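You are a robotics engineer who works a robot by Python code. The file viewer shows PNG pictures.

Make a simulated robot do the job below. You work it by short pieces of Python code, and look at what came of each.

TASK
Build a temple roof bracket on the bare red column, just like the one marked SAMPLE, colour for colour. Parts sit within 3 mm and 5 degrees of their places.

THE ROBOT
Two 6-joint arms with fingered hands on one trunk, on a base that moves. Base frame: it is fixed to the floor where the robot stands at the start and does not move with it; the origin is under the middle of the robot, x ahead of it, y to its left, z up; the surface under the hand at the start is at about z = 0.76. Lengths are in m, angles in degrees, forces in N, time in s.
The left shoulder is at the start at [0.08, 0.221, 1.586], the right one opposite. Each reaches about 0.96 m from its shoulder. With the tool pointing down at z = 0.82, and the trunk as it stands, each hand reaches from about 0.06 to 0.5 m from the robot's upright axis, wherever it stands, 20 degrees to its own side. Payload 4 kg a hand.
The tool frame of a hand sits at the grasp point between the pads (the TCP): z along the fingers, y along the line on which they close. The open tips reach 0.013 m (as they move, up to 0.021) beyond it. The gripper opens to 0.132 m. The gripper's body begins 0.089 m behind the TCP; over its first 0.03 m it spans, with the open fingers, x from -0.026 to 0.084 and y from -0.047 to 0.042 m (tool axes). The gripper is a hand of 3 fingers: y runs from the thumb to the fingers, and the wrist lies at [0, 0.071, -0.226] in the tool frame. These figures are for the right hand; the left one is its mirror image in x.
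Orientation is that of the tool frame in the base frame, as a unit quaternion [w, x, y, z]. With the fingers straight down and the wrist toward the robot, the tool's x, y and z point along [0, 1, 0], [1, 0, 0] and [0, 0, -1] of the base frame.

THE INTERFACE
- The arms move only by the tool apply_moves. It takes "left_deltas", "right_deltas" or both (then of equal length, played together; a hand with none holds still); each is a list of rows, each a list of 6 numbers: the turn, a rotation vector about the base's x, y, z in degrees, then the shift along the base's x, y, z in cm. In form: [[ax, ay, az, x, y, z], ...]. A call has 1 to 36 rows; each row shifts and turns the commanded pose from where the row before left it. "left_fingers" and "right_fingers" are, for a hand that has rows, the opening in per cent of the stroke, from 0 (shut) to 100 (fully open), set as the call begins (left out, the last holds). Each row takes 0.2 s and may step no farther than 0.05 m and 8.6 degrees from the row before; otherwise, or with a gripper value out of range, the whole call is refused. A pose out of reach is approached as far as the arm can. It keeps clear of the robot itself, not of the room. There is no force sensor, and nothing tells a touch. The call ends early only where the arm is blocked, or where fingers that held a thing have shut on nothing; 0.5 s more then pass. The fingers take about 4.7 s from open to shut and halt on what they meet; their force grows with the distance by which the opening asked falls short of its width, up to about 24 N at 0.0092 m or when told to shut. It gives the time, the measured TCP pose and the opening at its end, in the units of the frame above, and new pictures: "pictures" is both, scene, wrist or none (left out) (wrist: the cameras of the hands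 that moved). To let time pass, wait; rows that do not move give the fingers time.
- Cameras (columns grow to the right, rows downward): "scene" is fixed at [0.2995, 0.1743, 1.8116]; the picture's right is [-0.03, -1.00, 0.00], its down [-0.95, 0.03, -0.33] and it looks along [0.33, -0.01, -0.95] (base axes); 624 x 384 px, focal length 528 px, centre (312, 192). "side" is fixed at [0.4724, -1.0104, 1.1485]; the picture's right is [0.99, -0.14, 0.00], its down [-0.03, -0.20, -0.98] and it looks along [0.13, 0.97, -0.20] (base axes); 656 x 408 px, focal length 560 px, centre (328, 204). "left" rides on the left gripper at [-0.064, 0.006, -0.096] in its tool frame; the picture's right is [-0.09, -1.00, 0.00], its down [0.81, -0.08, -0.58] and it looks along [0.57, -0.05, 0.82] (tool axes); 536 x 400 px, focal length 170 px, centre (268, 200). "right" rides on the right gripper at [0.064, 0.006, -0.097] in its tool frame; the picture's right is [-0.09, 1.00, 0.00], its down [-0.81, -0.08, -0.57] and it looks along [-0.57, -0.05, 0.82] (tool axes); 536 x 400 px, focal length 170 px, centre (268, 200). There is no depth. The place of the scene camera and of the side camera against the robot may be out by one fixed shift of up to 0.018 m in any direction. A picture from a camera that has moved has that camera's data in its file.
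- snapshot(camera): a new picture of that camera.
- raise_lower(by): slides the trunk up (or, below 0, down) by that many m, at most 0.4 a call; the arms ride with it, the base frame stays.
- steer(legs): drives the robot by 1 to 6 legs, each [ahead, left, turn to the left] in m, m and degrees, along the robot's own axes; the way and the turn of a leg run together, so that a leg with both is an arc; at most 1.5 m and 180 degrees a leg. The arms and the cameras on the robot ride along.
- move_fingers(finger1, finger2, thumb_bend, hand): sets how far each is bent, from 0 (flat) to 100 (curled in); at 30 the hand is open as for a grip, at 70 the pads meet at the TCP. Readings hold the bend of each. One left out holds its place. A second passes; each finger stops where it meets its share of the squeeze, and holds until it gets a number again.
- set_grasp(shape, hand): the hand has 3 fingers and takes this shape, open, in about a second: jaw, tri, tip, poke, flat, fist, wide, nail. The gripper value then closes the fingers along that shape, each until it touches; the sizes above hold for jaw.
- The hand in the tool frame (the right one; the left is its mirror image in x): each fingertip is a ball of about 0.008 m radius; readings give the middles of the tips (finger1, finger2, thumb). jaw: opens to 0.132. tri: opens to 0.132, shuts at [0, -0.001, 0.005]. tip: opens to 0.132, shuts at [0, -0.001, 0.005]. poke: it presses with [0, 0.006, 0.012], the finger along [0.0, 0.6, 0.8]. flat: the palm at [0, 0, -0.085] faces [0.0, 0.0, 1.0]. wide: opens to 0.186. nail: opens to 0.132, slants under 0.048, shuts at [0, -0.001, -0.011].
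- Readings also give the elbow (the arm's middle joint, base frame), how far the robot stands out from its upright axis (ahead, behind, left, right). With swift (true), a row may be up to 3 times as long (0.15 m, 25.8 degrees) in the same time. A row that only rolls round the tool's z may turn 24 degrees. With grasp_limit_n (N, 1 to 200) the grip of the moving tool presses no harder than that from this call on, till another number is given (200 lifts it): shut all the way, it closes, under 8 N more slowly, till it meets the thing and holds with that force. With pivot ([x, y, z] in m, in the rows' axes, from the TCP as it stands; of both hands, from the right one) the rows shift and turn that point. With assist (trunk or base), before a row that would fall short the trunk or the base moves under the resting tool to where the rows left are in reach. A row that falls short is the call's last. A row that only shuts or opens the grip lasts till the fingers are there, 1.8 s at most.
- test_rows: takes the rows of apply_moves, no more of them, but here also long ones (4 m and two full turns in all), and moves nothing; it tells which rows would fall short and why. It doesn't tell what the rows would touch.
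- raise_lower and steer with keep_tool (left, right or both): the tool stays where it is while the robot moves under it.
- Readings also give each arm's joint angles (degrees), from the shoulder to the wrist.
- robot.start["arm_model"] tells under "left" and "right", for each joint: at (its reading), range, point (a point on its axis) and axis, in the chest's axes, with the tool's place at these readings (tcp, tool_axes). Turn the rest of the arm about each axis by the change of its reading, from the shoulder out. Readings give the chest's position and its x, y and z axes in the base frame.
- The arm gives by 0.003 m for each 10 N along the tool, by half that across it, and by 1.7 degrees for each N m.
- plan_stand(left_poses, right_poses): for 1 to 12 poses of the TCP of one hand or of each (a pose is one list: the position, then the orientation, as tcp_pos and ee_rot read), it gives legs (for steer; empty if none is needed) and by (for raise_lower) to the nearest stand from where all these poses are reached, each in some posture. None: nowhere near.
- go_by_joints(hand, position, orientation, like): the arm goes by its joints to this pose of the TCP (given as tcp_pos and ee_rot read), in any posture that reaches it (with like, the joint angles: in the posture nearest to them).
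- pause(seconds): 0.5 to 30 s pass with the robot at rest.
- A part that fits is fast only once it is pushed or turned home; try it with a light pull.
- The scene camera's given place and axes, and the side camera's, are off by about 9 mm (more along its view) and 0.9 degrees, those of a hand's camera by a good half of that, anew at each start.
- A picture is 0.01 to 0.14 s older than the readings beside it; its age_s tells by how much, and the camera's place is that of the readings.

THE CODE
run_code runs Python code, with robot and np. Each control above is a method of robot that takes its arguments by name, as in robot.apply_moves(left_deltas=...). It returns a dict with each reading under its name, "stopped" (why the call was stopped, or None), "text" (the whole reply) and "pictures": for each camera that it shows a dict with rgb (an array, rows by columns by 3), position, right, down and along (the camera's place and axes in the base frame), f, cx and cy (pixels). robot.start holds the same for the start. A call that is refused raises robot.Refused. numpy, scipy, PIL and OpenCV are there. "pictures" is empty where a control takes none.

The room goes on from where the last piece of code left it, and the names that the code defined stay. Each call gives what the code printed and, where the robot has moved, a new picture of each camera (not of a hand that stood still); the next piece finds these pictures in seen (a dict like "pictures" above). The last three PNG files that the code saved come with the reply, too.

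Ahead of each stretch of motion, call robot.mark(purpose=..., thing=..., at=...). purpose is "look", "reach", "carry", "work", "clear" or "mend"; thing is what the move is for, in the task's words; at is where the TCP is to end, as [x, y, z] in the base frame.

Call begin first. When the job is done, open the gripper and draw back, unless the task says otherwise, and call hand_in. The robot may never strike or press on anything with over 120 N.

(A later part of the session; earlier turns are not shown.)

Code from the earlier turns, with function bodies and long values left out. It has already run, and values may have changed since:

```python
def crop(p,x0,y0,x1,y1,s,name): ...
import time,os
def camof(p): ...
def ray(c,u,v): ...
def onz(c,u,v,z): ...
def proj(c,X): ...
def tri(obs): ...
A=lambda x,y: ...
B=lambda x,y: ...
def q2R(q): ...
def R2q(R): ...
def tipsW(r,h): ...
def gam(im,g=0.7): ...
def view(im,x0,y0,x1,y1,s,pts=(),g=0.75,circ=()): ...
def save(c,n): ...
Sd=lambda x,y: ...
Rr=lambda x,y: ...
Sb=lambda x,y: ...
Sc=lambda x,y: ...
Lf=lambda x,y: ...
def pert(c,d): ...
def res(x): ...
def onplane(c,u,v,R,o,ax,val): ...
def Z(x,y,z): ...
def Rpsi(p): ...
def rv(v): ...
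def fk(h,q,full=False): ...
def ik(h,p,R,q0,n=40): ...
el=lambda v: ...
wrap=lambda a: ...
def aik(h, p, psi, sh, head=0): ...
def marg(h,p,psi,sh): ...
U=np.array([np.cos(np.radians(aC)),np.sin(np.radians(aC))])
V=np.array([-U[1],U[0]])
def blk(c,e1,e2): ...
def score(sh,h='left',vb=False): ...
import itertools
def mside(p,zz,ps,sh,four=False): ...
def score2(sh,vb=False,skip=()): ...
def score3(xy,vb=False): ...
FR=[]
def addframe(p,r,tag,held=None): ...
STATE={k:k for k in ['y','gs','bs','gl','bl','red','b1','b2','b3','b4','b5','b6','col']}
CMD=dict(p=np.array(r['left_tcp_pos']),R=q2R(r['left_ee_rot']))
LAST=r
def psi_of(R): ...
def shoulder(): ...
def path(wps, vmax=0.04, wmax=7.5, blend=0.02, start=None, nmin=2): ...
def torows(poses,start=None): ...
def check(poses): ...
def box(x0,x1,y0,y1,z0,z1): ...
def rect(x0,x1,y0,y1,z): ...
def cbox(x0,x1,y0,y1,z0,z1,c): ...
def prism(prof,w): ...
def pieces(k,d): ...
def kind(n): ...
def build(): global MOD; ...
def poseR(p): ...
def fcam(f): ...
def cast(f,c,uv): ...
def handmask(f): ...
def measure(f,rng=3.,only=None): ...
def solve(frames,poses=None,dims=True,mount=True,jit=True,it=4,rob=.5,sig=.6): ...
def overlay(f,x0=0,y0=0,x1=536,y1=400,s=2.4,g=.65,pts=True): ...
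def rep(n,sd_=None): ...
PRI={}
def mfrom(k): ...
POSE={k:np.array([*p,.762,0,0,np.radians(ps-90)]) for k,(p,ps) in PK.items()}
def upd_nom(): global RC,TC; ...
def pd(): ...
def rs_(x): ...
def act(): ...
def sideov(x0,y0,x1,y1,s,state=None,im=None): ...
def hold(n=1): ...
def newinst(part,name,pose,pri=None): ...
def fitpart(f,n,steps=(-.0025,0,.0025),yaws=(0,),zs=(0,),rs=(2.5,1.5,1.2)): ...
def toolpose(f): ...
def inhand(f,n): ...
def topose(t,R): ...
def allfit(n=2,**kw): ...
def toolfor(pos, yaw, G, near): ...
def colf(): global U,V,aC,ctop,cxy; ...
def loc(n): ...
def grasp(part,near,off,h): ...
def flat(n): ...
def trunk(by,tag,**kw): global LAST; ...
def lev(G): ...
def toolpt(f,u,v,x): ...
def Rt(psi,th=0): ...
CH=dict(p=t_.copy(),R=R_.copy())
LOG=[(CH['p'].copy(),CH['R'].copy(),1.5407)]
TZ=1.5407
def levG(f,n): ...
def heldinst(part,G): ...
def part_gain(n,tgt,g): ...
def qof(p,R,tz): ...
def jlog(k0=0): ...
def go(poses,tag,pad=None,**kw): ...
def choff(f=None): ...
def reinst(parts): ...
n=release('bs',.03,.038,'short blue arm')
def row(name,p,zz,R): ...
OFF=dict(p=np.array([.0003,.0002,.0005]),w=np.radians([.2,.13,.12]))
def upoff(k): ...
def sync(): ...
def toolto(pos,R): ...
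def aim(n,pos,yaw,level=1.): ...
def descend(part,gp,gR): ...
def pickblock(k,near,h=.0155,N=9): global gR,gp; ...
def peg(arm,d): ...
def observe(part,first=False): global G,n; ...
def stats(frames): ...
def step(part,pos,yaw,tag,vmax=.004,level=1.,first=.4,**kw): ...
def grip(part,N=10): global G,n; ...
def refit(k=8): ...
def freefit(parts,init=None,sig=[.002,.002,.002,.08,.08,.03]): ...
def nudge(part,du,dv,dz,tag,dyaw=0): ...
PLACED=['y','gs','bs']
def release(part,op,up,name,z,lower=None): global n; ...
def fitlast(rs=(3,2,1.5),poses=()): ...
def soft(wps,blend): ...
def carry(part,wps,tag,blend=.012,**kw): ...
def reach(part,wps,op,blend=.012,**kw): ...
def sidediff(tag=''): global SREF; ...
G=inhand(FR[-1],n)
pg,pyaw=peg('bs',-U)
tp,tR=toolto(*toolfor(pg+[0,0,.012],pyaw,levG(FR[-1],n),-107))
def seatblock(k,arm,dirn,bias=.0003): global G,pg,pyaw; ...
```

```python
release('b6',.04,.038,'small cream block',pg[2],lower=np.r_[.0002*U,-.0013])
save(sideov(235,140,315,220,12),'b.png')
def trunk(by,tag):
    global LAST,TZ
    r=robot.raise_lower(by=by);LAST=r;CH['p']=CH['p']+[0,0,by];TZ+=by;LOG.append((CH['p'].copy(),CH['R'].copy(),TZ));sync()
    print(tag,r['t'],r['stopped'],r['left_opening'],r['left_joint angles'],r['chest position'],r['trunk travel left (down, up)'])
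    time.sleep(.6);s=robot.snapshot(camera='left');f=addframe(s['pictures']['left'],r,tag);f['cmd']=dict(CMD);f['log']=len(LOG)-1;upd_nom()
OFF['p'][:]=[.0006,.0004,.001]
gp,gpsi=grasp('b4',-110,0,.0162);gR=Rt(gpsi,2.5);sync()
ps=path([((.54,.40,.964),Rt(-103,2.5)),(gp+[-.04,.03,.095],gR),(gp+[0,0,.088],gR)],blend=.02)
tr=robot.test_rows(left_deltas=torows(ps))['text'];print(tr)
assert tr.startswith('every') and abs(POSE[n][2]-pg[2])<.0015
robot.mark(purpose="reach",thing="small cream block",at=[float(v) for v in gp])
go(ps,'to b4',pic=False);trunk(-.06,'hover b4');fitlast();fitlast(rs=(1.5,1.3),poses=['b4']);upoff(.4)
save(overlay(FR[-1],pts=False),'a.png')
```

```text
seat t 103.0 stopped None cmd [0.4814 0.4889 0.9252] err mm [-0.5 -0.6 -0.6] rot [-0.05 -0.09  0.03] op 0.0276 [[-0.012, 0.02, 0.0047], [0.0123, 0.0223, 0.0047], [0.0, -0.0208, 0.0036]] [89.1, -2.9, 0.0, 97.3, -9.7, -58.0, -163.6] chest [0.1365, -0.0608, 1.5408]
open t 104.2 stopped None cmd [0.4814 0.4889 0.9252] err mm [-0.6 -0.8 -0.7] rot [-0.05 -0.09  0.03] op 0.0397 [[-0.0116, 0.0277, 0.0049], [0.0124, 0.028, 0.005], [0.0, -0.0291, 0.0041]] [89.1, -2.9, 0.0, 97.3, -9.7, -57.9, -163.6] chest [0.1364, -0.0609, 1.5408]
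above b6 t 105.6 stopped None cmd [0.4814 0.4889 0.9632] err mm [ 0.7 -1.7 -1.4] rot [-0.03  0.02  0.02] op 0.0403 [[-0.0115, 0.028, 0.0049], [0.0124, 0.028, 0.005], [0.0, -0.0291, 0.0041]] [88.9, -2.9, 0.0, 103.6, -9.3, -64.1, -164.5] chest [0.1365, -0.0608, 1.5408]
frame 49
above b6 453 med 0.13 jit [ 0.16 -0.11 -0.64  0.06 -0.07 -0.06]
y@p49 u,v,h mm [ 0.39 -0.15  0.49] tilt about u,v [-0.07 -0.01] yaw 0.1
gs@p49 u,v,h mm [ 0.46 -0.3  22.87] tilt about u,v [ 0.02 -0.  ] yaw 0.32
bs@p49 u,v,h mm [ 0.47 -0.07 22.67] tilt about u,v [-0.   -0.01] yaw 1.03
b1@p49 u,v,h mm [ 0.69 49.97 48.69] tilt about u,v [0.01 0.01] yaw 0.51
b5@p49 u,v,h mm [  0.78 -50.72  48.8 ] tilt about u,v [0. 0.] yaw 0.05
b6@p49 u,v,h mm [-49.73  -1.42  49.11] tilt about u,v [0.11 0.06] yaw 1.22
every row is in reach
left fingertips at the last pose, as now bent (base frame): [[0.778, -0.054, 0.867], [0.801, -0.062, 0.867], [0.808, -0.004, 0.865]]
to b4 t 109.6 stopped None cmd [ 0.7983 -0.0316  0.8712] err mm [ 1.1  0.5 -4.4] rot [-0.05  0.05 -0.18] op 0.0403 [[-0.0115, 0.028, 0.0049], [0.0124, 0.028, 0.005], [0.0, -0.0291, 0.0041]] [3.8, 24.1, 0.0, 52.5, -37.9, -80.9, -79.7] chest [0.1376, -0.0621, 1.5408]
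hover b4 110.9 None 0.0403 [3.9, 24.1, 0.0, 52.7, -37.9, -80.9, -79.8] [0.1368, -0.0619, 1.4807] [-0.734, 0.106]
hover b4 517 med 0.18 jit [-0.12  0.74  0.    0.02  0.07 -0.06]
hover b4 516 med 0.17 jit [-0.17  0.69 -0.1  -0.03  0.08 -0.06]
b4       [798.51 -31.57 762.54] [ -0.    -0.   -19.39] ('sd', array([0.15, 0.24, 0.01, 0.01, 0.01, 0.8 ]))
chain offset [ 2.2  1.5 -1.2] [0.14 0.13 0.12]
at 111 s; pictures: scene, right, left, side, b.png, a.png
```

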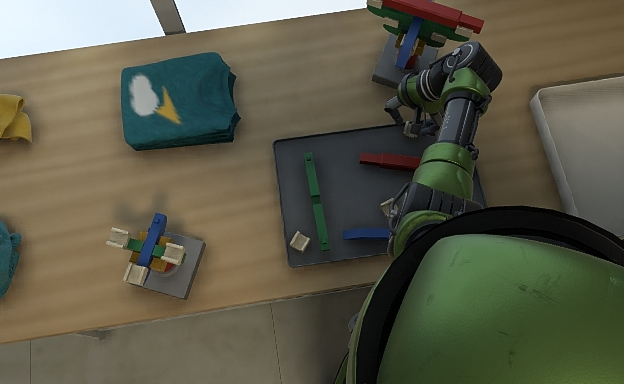

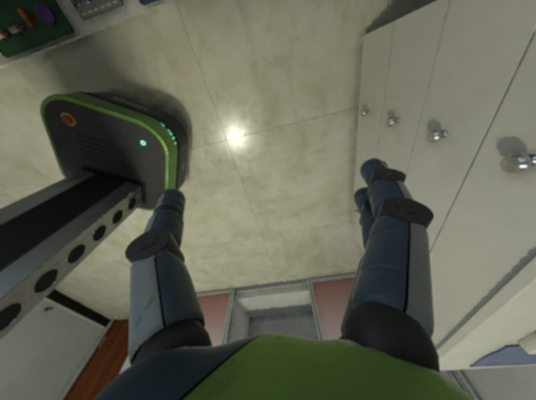

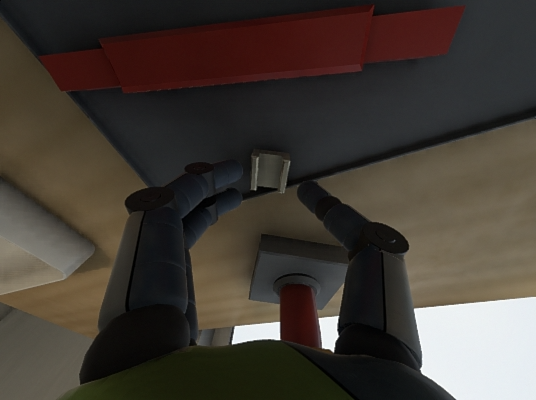

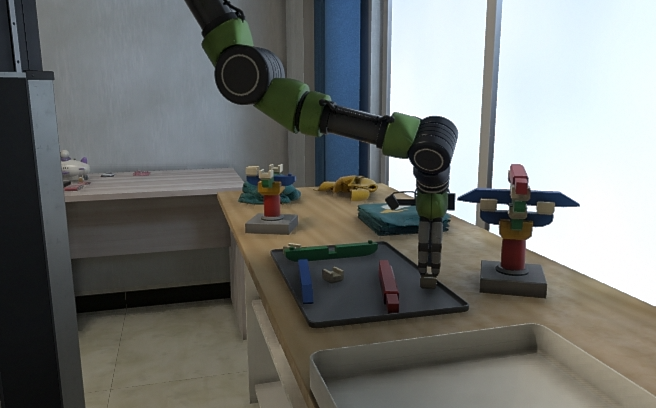

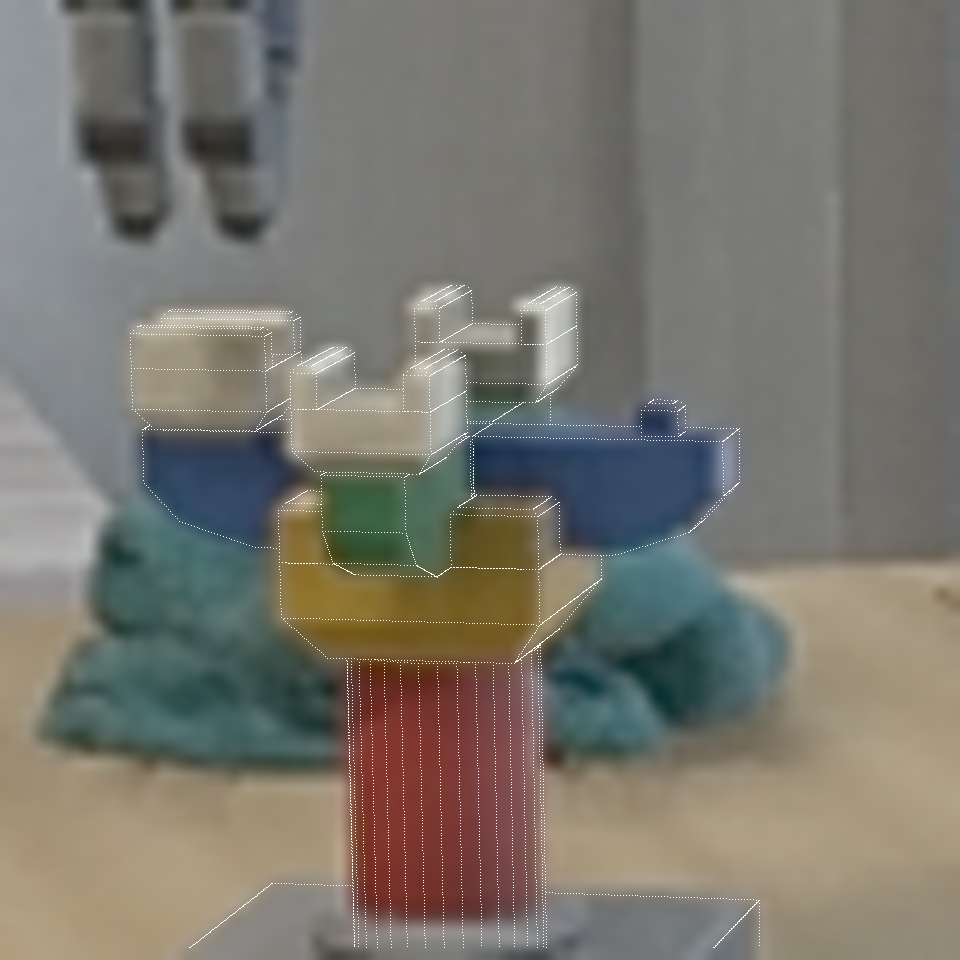

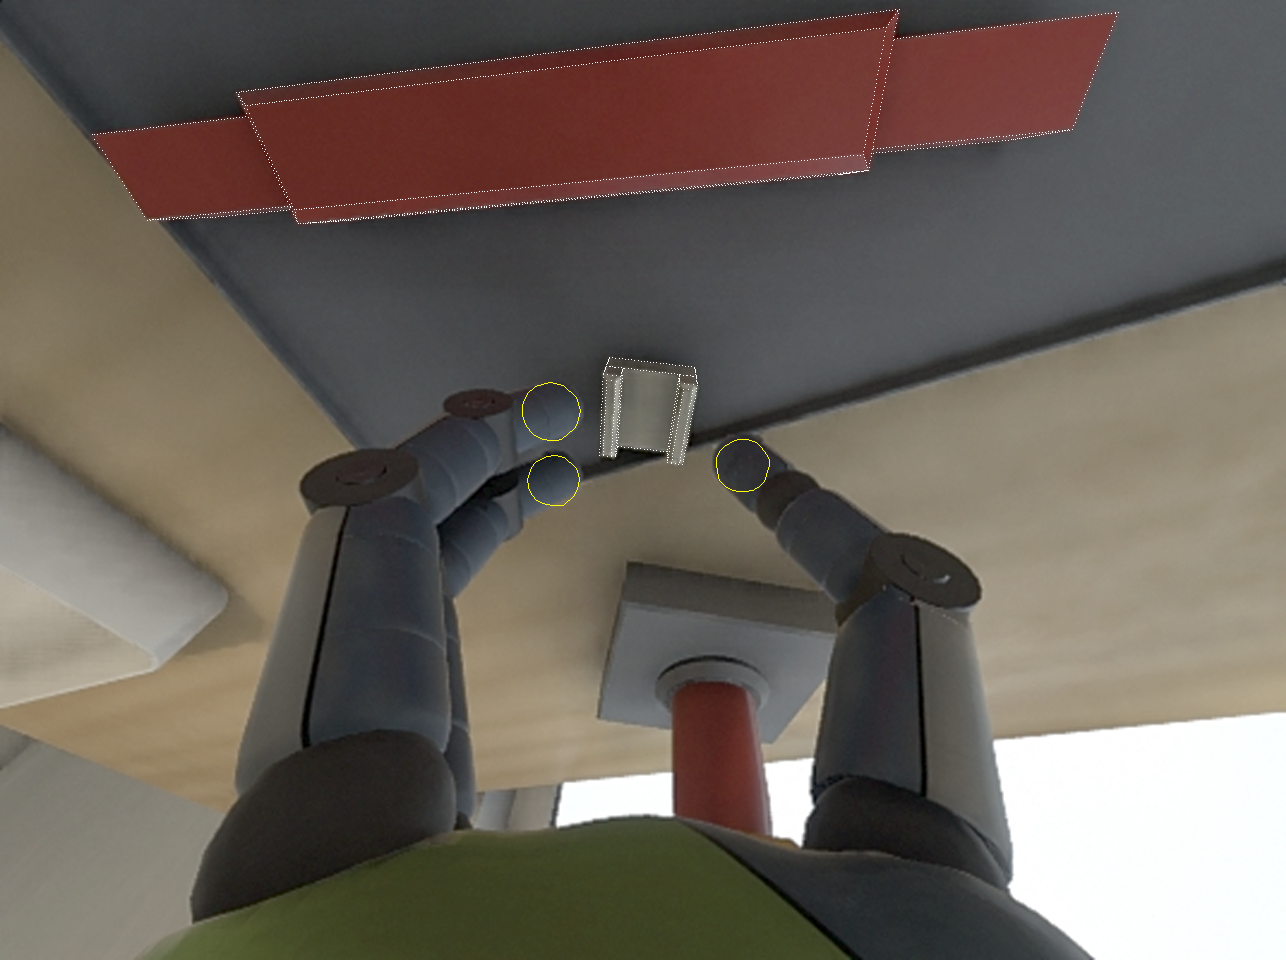

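```python
OFF['p'][2]=.0006
pickblock('b4',-110,h=.0162,N=10)
save(overlay(FR[-1],190,120,350,250,7,pts=False),'b.png')
```

```text
at b4 t 112.3 stopped None cmd [ 0.7989 -0.0317  0.7832] err mm [ 1.   0.5 -3.3] rot [-0.05  0.05  0.16] op 0.0394 [[-0.0115, 0.028, 0.0049], [0.0124, 0.028, 0.005], [-0.0006, -0.0283, 0.0041]] [3.8, 27.7, 0.0, 41.4, -38.9, -75.1, -74.9] chest [0.1364, -0.0621, 1.4808]
frame 51
at b4 198 med 0.36 jit [ 0.92 -1.13  1.96  0.16  0.22  0.23]
in hand [-2.64  0.99 15.66] z axis [-0.25  2.17] yaw 0.06
off [ 2.7049  0.7296 -5.0984]
chain offset [ 4.   1.6 -4.5] [0.51 0.25 0.2 ]
NOT closing [ 0.0023 -0.0018  0.005 ]
at 112 s; pictures: scene, left, side, b.png
```

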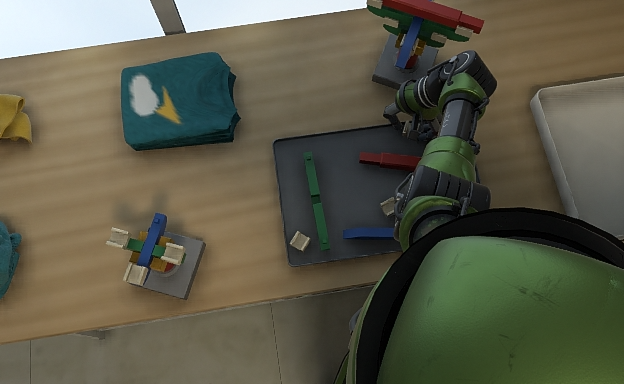

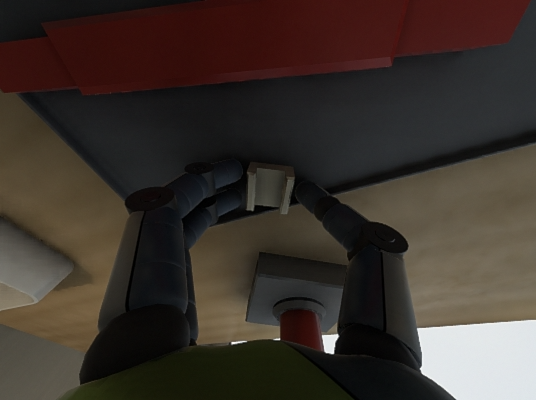

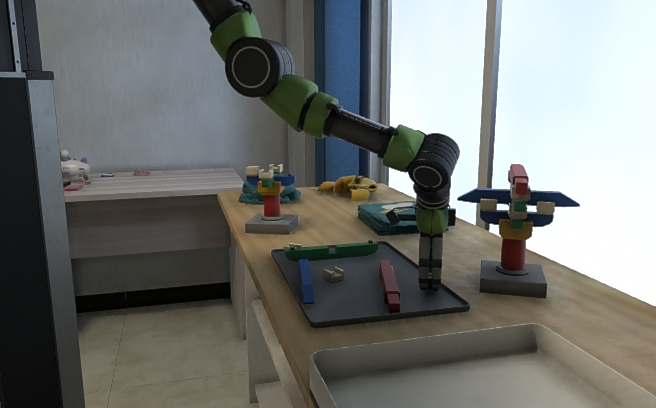

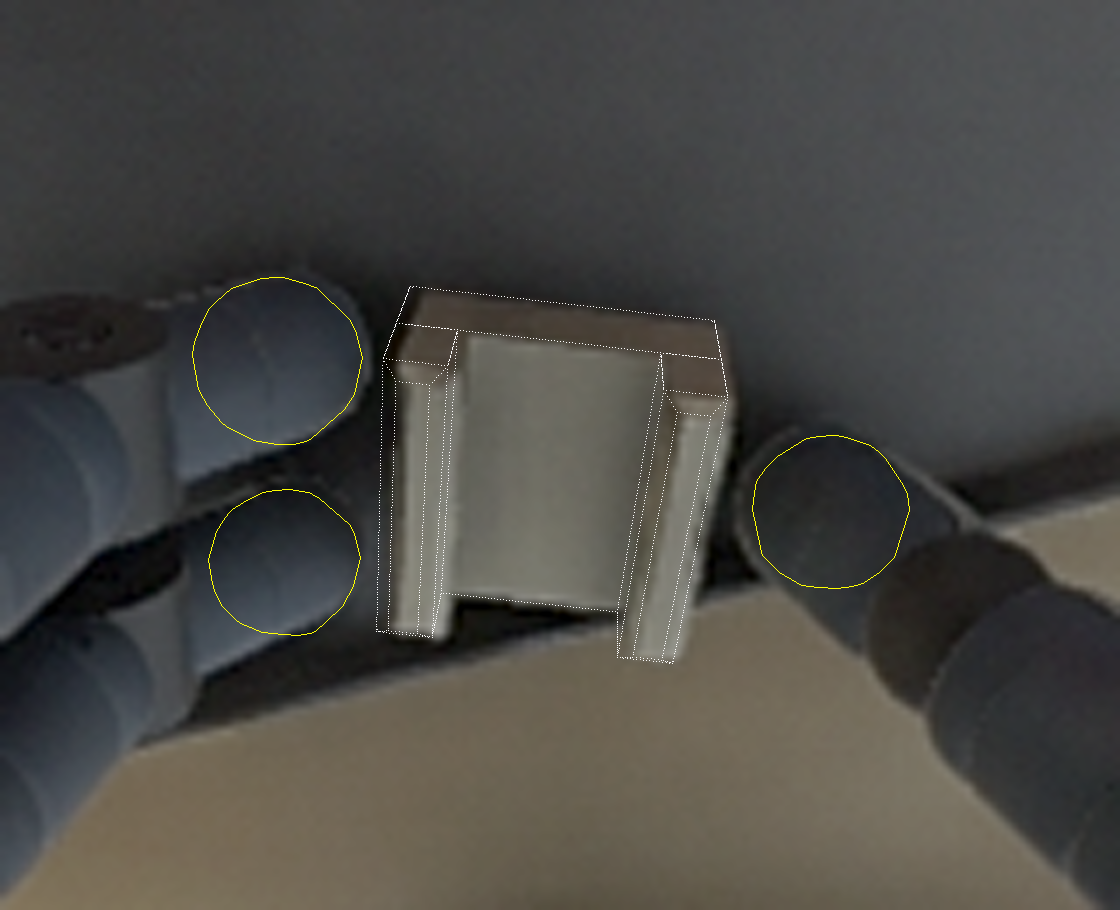

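```python
def multijit(f=None):
    f=f or FR[-1];best=None;f['mask']=handmask(f)
    for j in itertools.product((-.0013,0,.0013),repeat=3):
        f['jit']=np.r_[j,0,0,0]
        for rg in (2.5,1.5,1.3): measure(f,rg);solve([f],poses=[],dims=False,mount=False,rob=rg/3,it=3)
        s=sum((o['w']*np.exp(-(o['r']/.5)**2)).sum() for o in f['obs'].values())
        if best is None or s>best[0]: best=(s,f['jit'].copy())
    f['jit']=best[1];del f['mask'];measure(f,1.3);solve([f],poses=[],dims=False,mount=False);stats([f])
multijit();inhand(FR[-1],'b4');print((toolpose(FR[-1])[0]-gp)*1e3);upoff(1)
save(overlay(FR[-1],190,120,350,250,7,pts=False),'b.png');save(overlay(FR[-1],pts=False),'a.png')
```

```text
Traceback (most recent call last):
  File "code69", line 10, in <module>
    multijit();inhand(FR[-1],'b4');print((toolpose(FR[-1])[0]-gp)*1e3);upoff(1)
    ~~~~~~~~^^
  File "code69", line 6, in multijit
    for rg in (2.5,1.5,1.3): measure(f,rg);solve([f],poses=[],dims=False,mount=False,rob=rg/3,it=3)
                                           ~~~~~^^^^^^^^^^^^^^^^^^^^^^^^^^^^^^^^^^^^^^^^^^^^^^^^^^^
numpy._core._exceptions._UFuncOutputCastingError: Cannot cast ufunc 'add' output from dtype('float64') to dtype('int64') with casting rule 'same_kind'
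at 112 s; pictures: none, as the robot has not moved
```

```python
def multijit(f=None):
    f=f or FR[-1];best=None;f['jit']=np.zeros(6);f.pop('mask',None);f['mask']=handmask(f)
    for j in itertools.product((-.0013,0.,.0013),repeat=3):
        f['jit']=np.r_[j,0.,0.,0.]
        for rg in (2.5,1.5,1.3): measure(f,rg);solve([f],poses=[],dims=False,mount=False,rob=rg/3,it=3)
        s=sum((o['w']*np.exp(-(o['r']/.5)**2)).sum() for o in f['obs'].values())
        if best is None or s>best[0]: best=(s,f['jit'].copy())
    f['jit']=best[1];del f['mask'];measure(f,1.3);solve([f],poses=[],dims=False,mount=False);stats([f])
multijit();inhand(FR[-1],'b4');print((toolpose(FR[-1])[0]-gp)*1e3);upoff(1)
save(overlay(FR[-1],190,120,350,250,7,pts=False),'b.png');save(overlay(FR[-1],pts=False),'a.png')
```

```text
at b4 440 med 0.18 jit [ 0.5  -1.32 -0.3   0.09 -0.1   0.03]
in hand [-1.43 -0.33 17.46] z axis [-0.15  2.54] yaw 0.04
[ 1.1614  0.0599 -3.2422]
chain offset [ 2.4  0.9 -2.6] [0.13 0.28 0.19]
at 112 s; pictures: b.png, a.png
```

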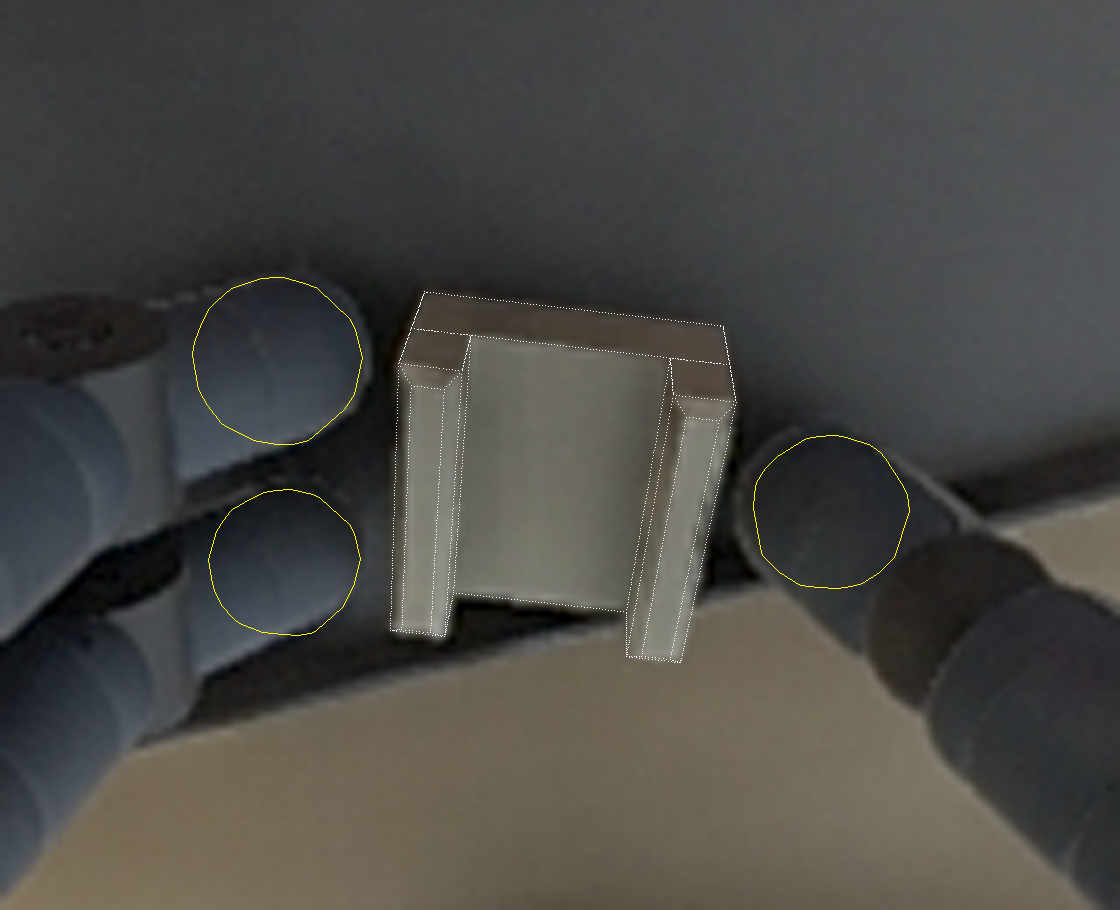

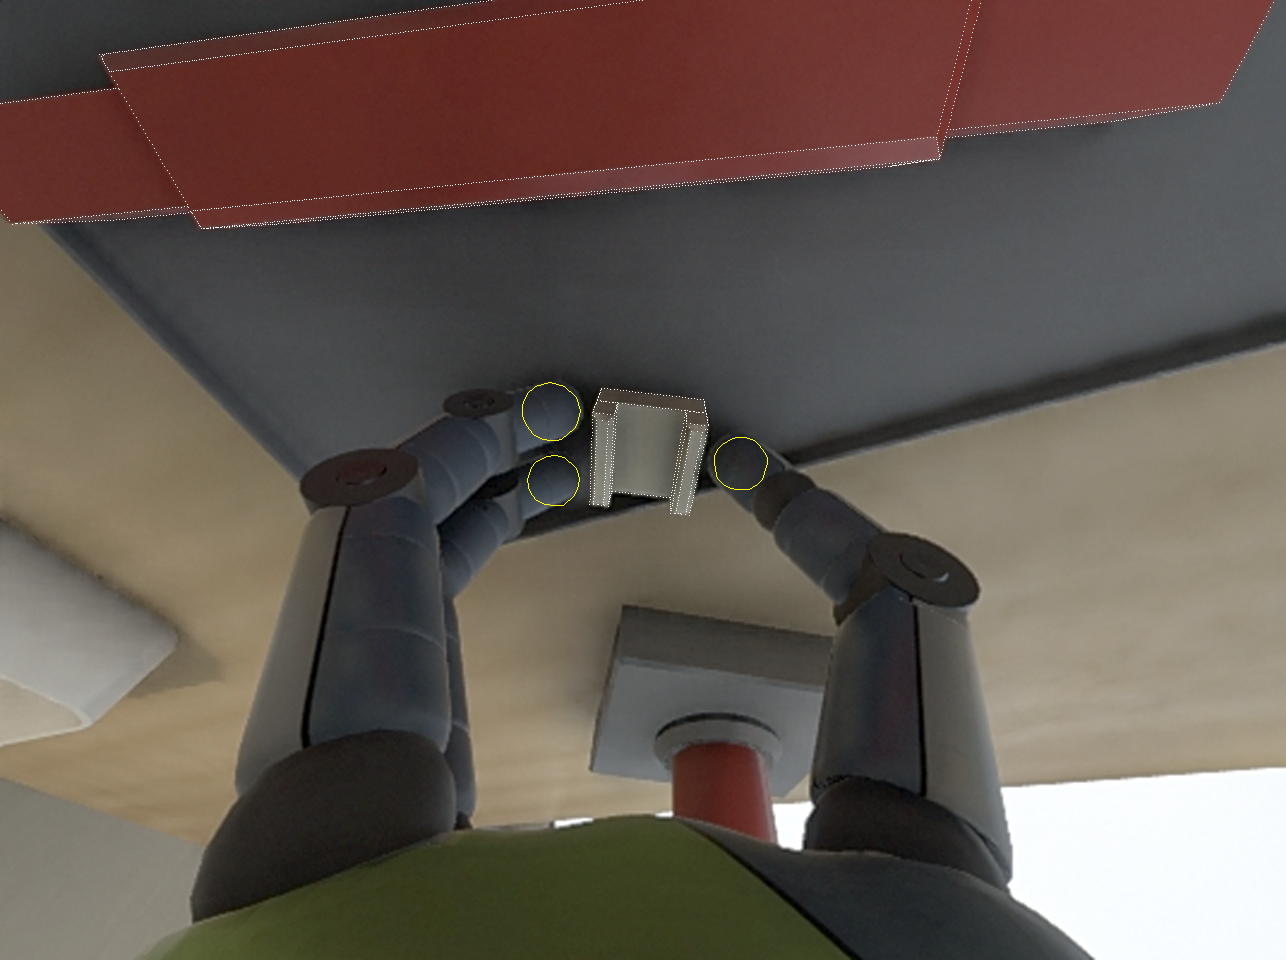

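```python
_fl=fitlast
def fitlast(rs=(3,2,1.5),poses=()):
    s=_fl(rs,poses);f=FR[-1]
    if not poses and np.median(np.abs(np.concatenate([o['r'] for o in f['obs'].values()])))>.24: multijit()
    return s
grip('b4',10);GL_=levG(FR[-1],n)
save(overlay(FR[-1],190,120,350,250,7,pts=False),'b.png')
assert .024<LAST['left_opening']<.03
colf();pg,pyaw=peg('bs',U)
robot.mark(purpose="carry",thing="small cream block onto the blue arm's other peg",at=[float(v) for v in pg+[0,0,.018]])
sync();go(path([(CMD['p']+[-.003,0,.034],CMD['R']),(CMD['p']+[-.045,.025,.05],CMD['R'])],vmax=.03,blend=.008),'b4 up',pic=False)
trunk(.10,'b4 raised');observe('b4')
```

```text
grip b4 t 113.8 stopped None cmd [ 0.8    -0.0316  0.78  ] err mm [ 1.1  1.2 -0.9] rot [-0.06 -0.11 -0.12] op 0.027 [[-0.0127, 0.0208, 0.0048], [0.0119, 0.0222, 0.0048], [-0.0008, -0.0215, 0.0027]] [3.8, 27.7, 0.0, 41.3, -38.9, -74.9, -74.9] chest [0.1369, -0.0621, 1.4807]
frame 52
grip b4 125 med 0.16 jit [-0.62  0.27 -0.25  0.01 -0.05  0.08]
b4@g52   [799.6  -32.13 762.54] [  0.03  -0.03 -21.15] 
in hand [-2.37  0.21 16.51] z axis [-0.07  2.62] yaw 1.75
b4 up t 115.4 stopped None cmd [ 0.755  -0.0066  0.83  ] err mm [-2.3 -0.2  2.6] rot [-0.08 -0.22 -0.12] op 0.0272 [[-0.0127, 0.0208, 0.0048], [0.0119, 0.0222, 0.0048], [-0.0008, -0.0215, 0.0027]] [4.5, 13.1, 0.0, 72.9, -37.4, -87.8, -85.9] chest [0.1364, -0.0619, 1.4807]
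b4 raised 117.3 None 0.0272 [4.6, 13.1, 0.0, 72.9, -37.4, -87.8, -86.0] [0.1376, -0.0621, 1.5802] [-0.834, 0.006]
b4 raised 280 med 0.15 jit [-0.38 -0.31 -0.26  0.06 -0.06  0.08]
{}
in hand [-2.44  0.01 16.49] z axis [-0.06  2.59] yaw 1.37
b4@h53 u,v,h mm [ 354.78 -394.7    62.93] tilt about u,v [-0.01  0.04] yaw -3.81
at 117 s; pictures: scene, right, left, side, b.png
```

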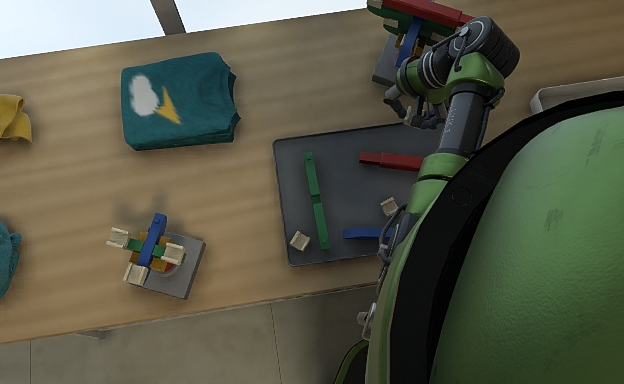

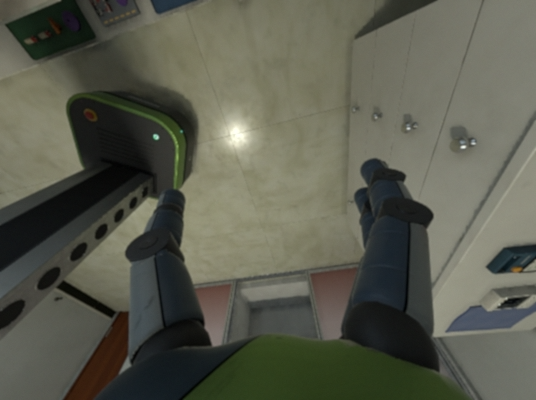

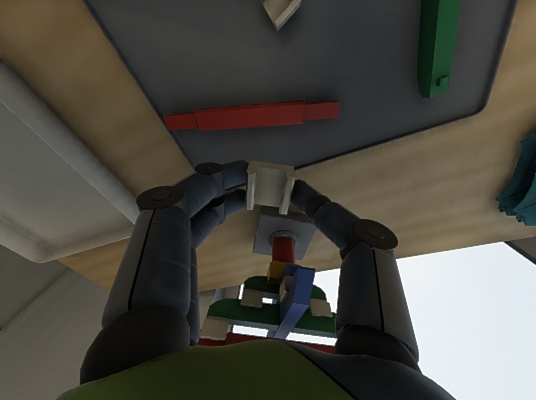

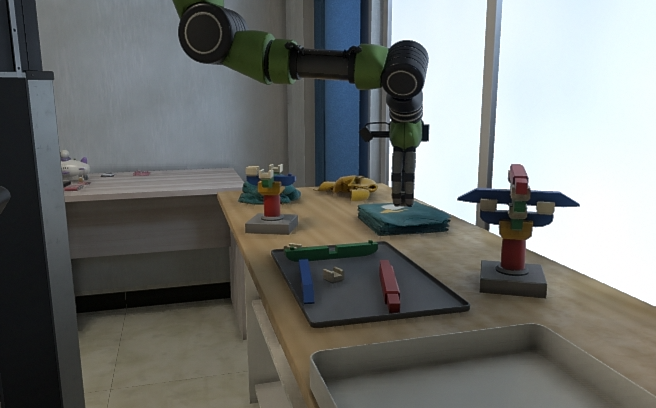

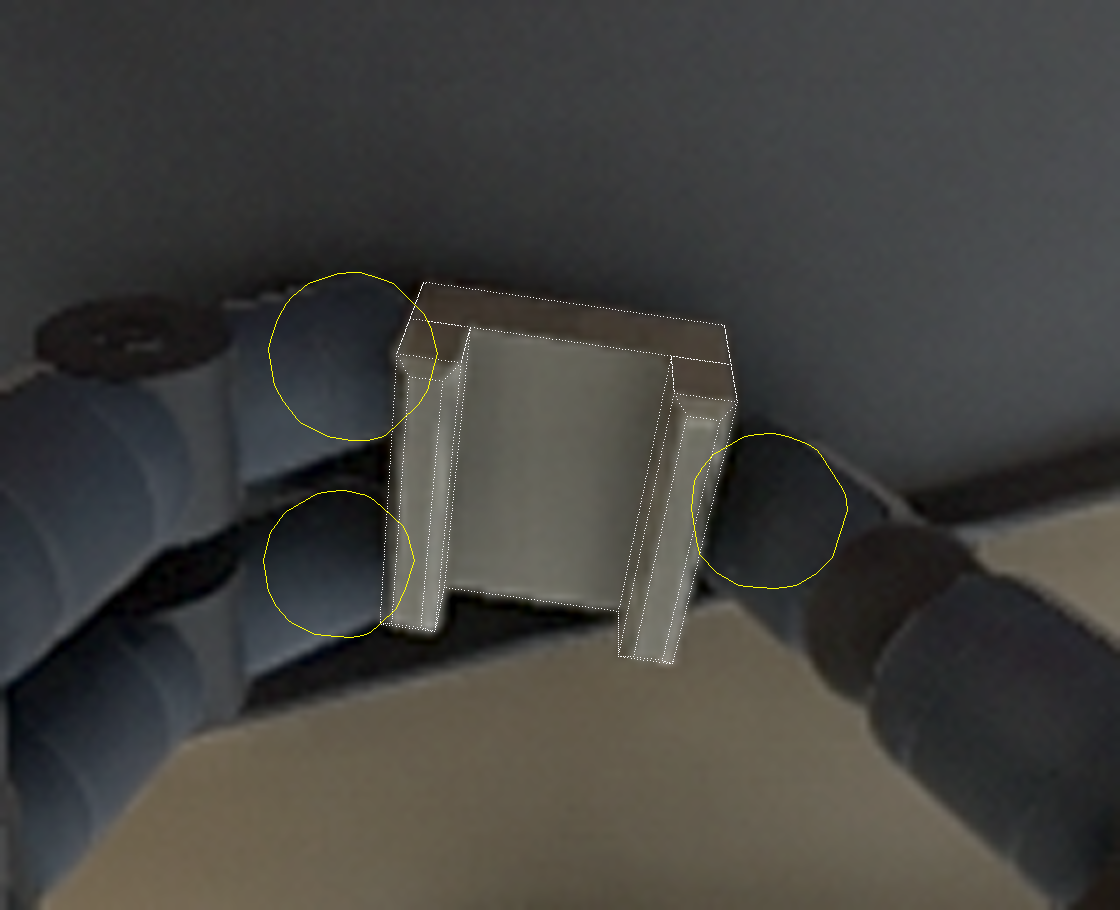

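```python
save(view(FR[-1]['rgb'],180,200,370,360,6),'c.png')
for fi in (-2,-1):
    f=FR[fi];k=f['state']['b4'];PRI[k]=(POSE[k].copy(),np.array([.003,.003,.003,.005,.005,.05]));fitpart(f,k,steps=(0,),zs=(-.001,0));g_=inhand(f,k)
G=((G[0]+g_[0])/2,g_[1])
OFF['p'][:]=[.0008,.0010,.0007];OFF['w'][:]=np.radians([.08,.15,.18])
tp,tR=toolto(*toolfor(pg+[0,0,.012],pyaw,(G[0],levG(FR[-1],n)[1]),-107))
carry('b4',[(tp+[.035,-.085,.035],tR),(tp+[0,0,.028],tR),(tp,tR)],'b4 over',blend=.015)
sd_=allfit(1)
for k in PLACED: loc(STATE[k])
loc(n)
save(overlay(FR[-1],150,0,390,250,4.5,pts=False),'a.png');save(sideov(235,140,315,220,12),'b.png')
```

```text
in hand [-2.37  0.21 16.52] z axis [-0.08  2.63] yaw 1.76
in hand [-2.46 -0.01 16.46] z axis [-0.06  2.6 ] yaw 1.31
b4 over t 121.2 stopped None cmd [0.5784 0.4611 0.9304] err mm [-0.7  3.   1.1] rot [ 0.37 -0.15 -0.37] op 0.0261 [[-0.0127, 0.0208, 0.0048], [0.0126, 0.0212, 0.0043], [-0.0002, -0.0216, 0.0034]] [74.8, 2.5, 0.0, 85.9, -19.1, -55.1, -147.8] chest [0.1374, -0.0595, 1.5814]
frame 54
b4 over 904 med 0.16 jit [ 0.28 -0.05 -0.08  0.31 -0.04  0.06]
{'y@p49': (53, 0.14), 'gs@p49': (28, 0.14), 'bs@p49': (85, 0.17), 'b1@p49': (171, 0.12), 'b5@p49': (172, 0.18), 'b6@p49': (71, 0.16), 'col': (68, 0.12)}
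in hand [-2.65 -0.53 16.54] z axis [-0.08  2.45] yaw 0.52
b4@h54 u,v,h mm [50.02  3.08 61.64] tilt about u,v [0.12 0.21] yaw 1.42
chain offset [1.  2.6 1.9] [ 0.38  0.26 -0.23]
y@p49 u,v,h mm [ 0.25 -0.26  0.58] tilt about u,v [-0.07 -0.01] yaw 0.11
gs@p49 u,v,h mm [ 0.29 -0.34 22.95] tilt about u,v [ 0.01 -0.01] yaw 0.17
bs@p49 u,v,h mm [ 0.39 -0.22 22.7 ] tilt about u,v [ 0.   -0.01] yaw 1.01
b1@p49 u,v,h mm [ 0.58 49.72 48.73] tilt about u,v [ 0.02 -0.01] yaw 0.41
b5@p49 u,v,h mm [  0.51 -50.9   48.85] tilt about u,v [ 0.01 -0.01] yaw 0.18
b6@p49 u,v,h mm [-49.83  -1.5   49.02] tilt about u,v [-0.01 -0.01] yaw 1.07
b4@h54 u,v,h mm [49.85  2.91 61.69] tilt about u,v [0.15 0.14] yaw 1.38
at 121 s; pictures: scene, left, side, c.png, a.png, b.png
```

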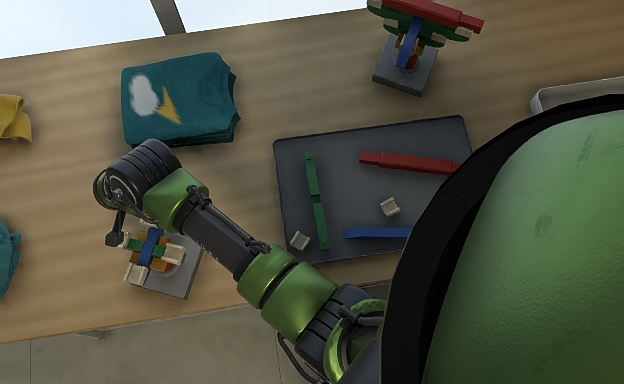

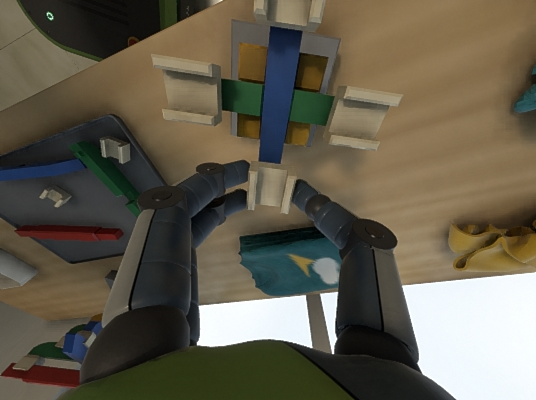

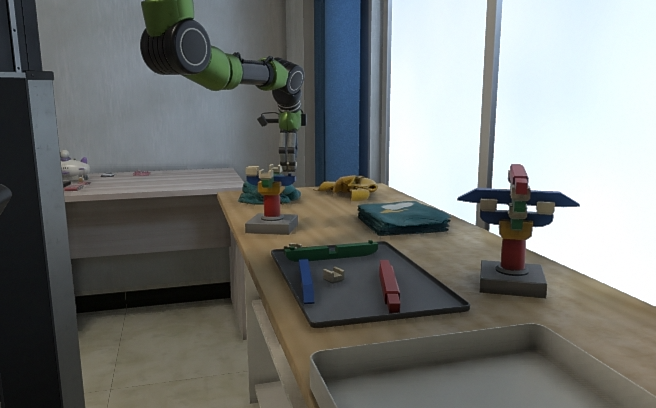

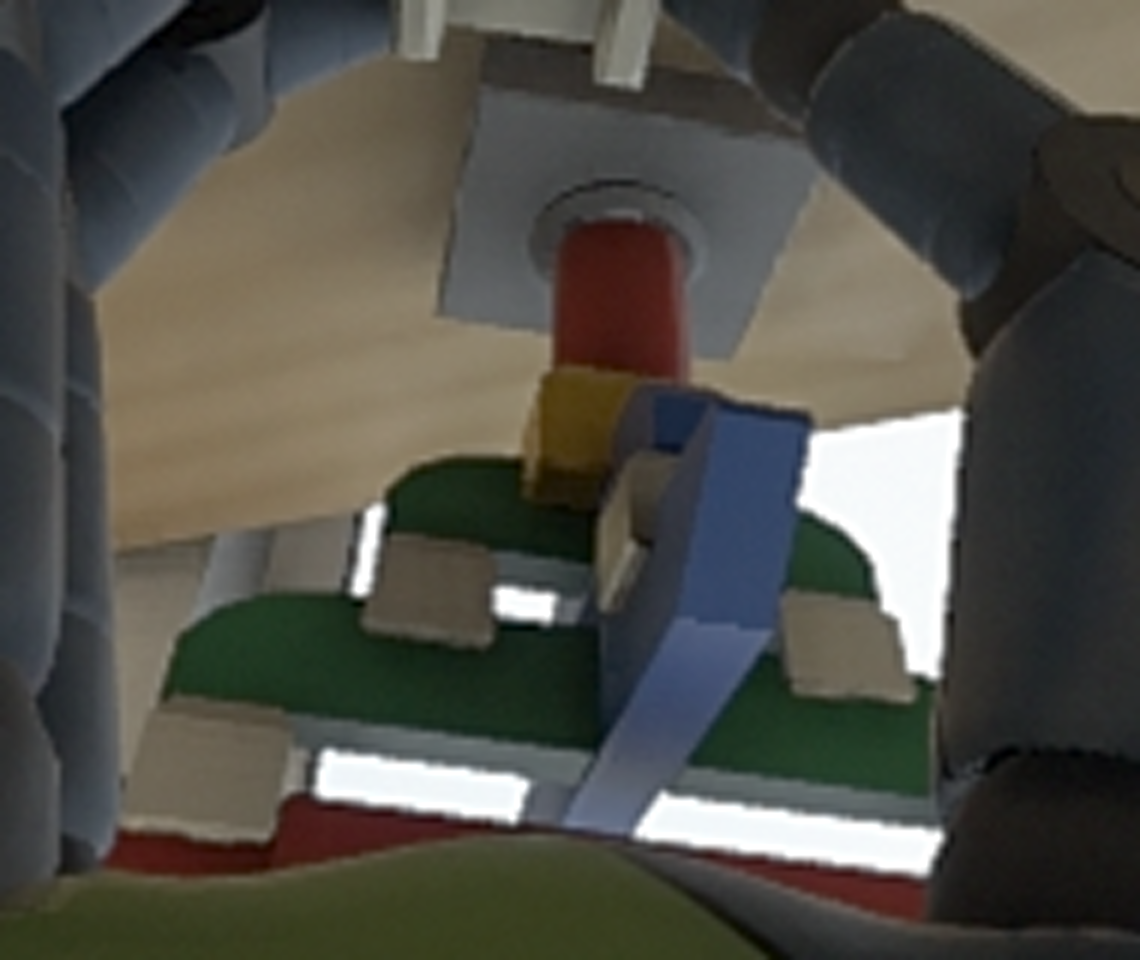

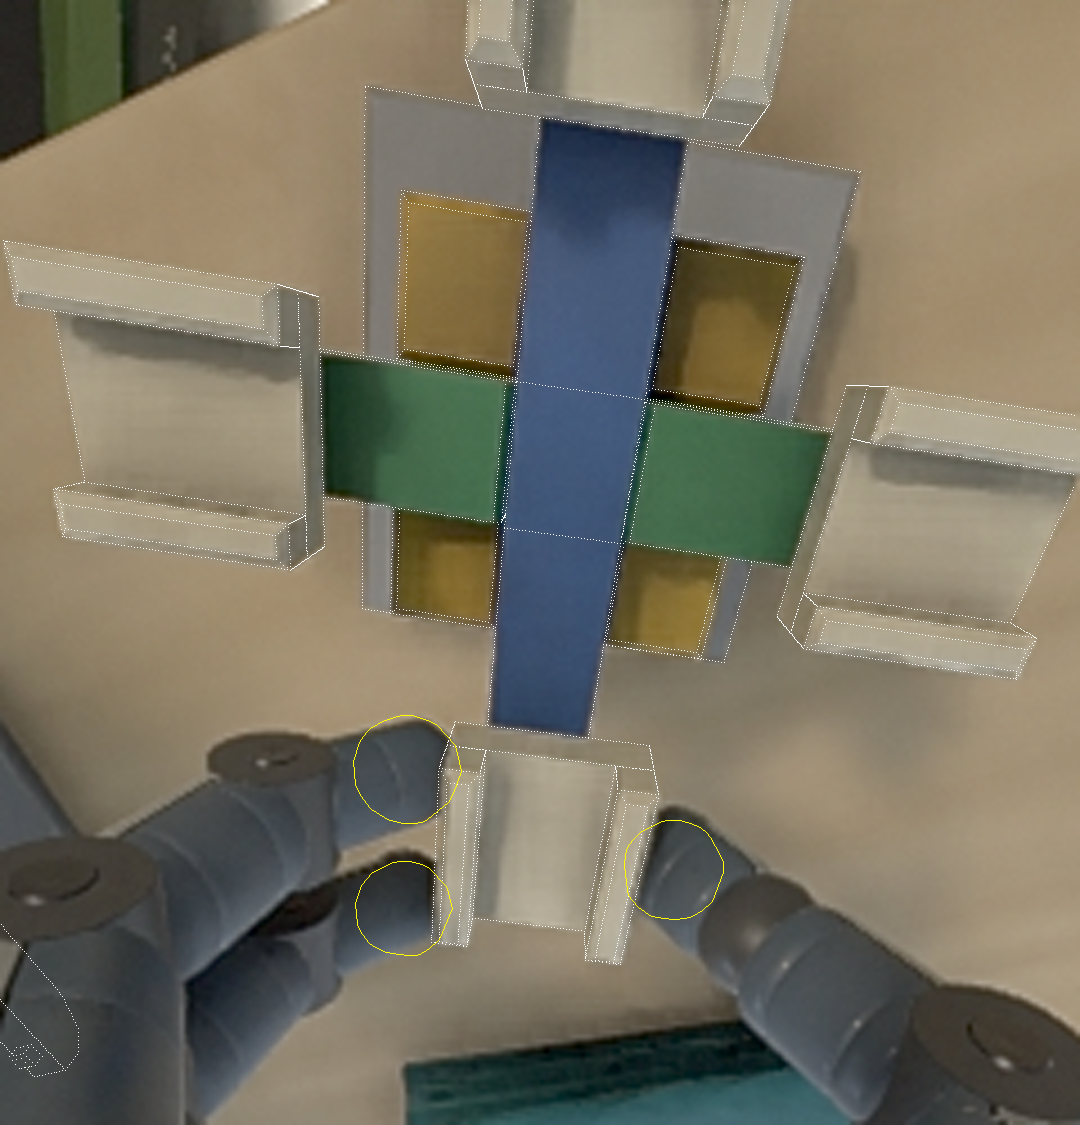

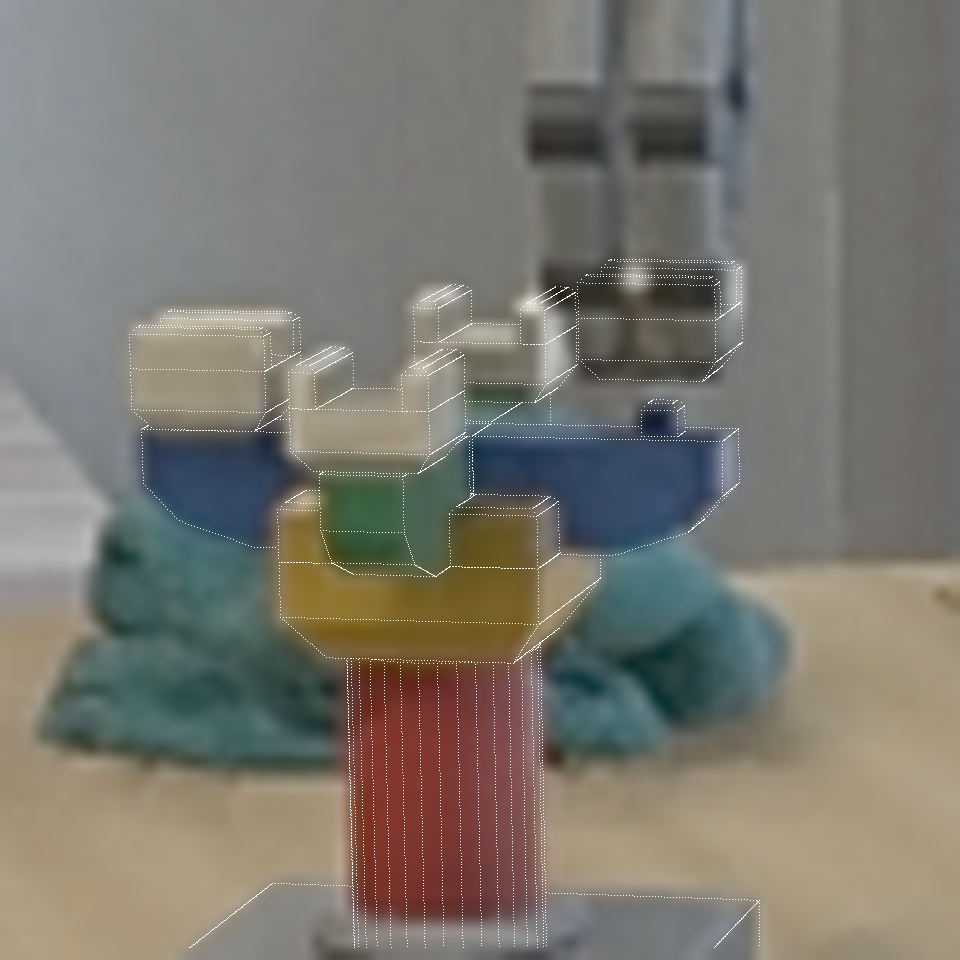

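```python
seatblock('b4','bs',U,bias=.0002)
save(overlay(FR[-1],150,0,390,250,4.5,pts=False),'a.png');save(sideov(235,140,315,220,12),'b.png')
```

```text
in hand [-2.67 -0.51 16.55] z axis [-0.02  2.43] yaw 0.54
b4 near t 122.0 stopped None cmd [0.5786 0.4602 0.9264] err mm [ 1.3  1.2 -1.5] rot [ 0.06 -0.    0.44] op 0.0261 [[-0.0127, 0.0208, 0.0048], [0.0126, 0.0212, 0.0043], [-0.0002, -0.0216, 0.0034]] [74.5, 2.4, 0.0, 84.9, -19.6, -54.3, -146.9] chest [0.1374, -0.0596, 1.5814]
frame 55
b4 near 1028 med 0.12 jit [ 0.09  0.16  0.24  0.06 -0.12  0.11]
{'y@p49': (79, 0.12), 'gs@p49': (29, 0.13), 'bs@p49': (88, 0.15), 'b1@p49': (205, 0.11), 'b5@p49': (219, 0.12), 'b6@p49': (69, 0.13), 'col': (81, 0.17)}
in hand [-2.59 -0.58 16.68] z axis [-0.    2.43] yaw 0.4
b4@h55 u,v,h mm [51.36  0.32 55.22] tilt about u,v [0.12 0.2 ] yaw 1.53
chain offset [1.3 1.6 0.4] [0.28 0.28 0.28]
>> off target u,v,z [ 0.62 -0.35 -1.3 ]
b4 on t 123.3 stopped None cmd [0.5786 0.4602 0.9221] err mm [-0.4  1.3  0.2] rot [-0.04 -0.05  0.23] op 0.0262 [[-0.0127, 0.0208, 0.0048], [0.0118, 0.0209, 0.005], [-0.0002, -0.0216, 0.0034]] [74.6, 2.4, 0.0, 84.3, -19.3, -53.5, -147.5] chest [0.1374, -0.0597, 1.5814]
frame 56
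b4 on 1019 med 0.14 jit [ 0.1   0.67 -0.64  0.08 -0.17  0.11]
{'y@p49': (83, 0.15), 'gs@p49': (30, 0.1), 'bs@p49': (90, 0.19), 'b1@p49': (216, 0.11), 'b5@p49': (215, 0.12), 'b6@p49': (48, 1.13), 'col': (79, 0.18)}
in hand [-2.55 -0.59 16.74] z axis [-0.04  2.43] yaw 0.52
b4@h56 u,v,h mm [50.69  0.81 52.02] tilt about u,v [0.17 0.21] yaw 0.92
chain offset [1.2 1.9 0.7] [0.34 0.3  0.23]
>> off target u,v,z [-0.05  0.14 -0.  ]
at 123 s; pictures: scene, left, side, a.png, b.png
```

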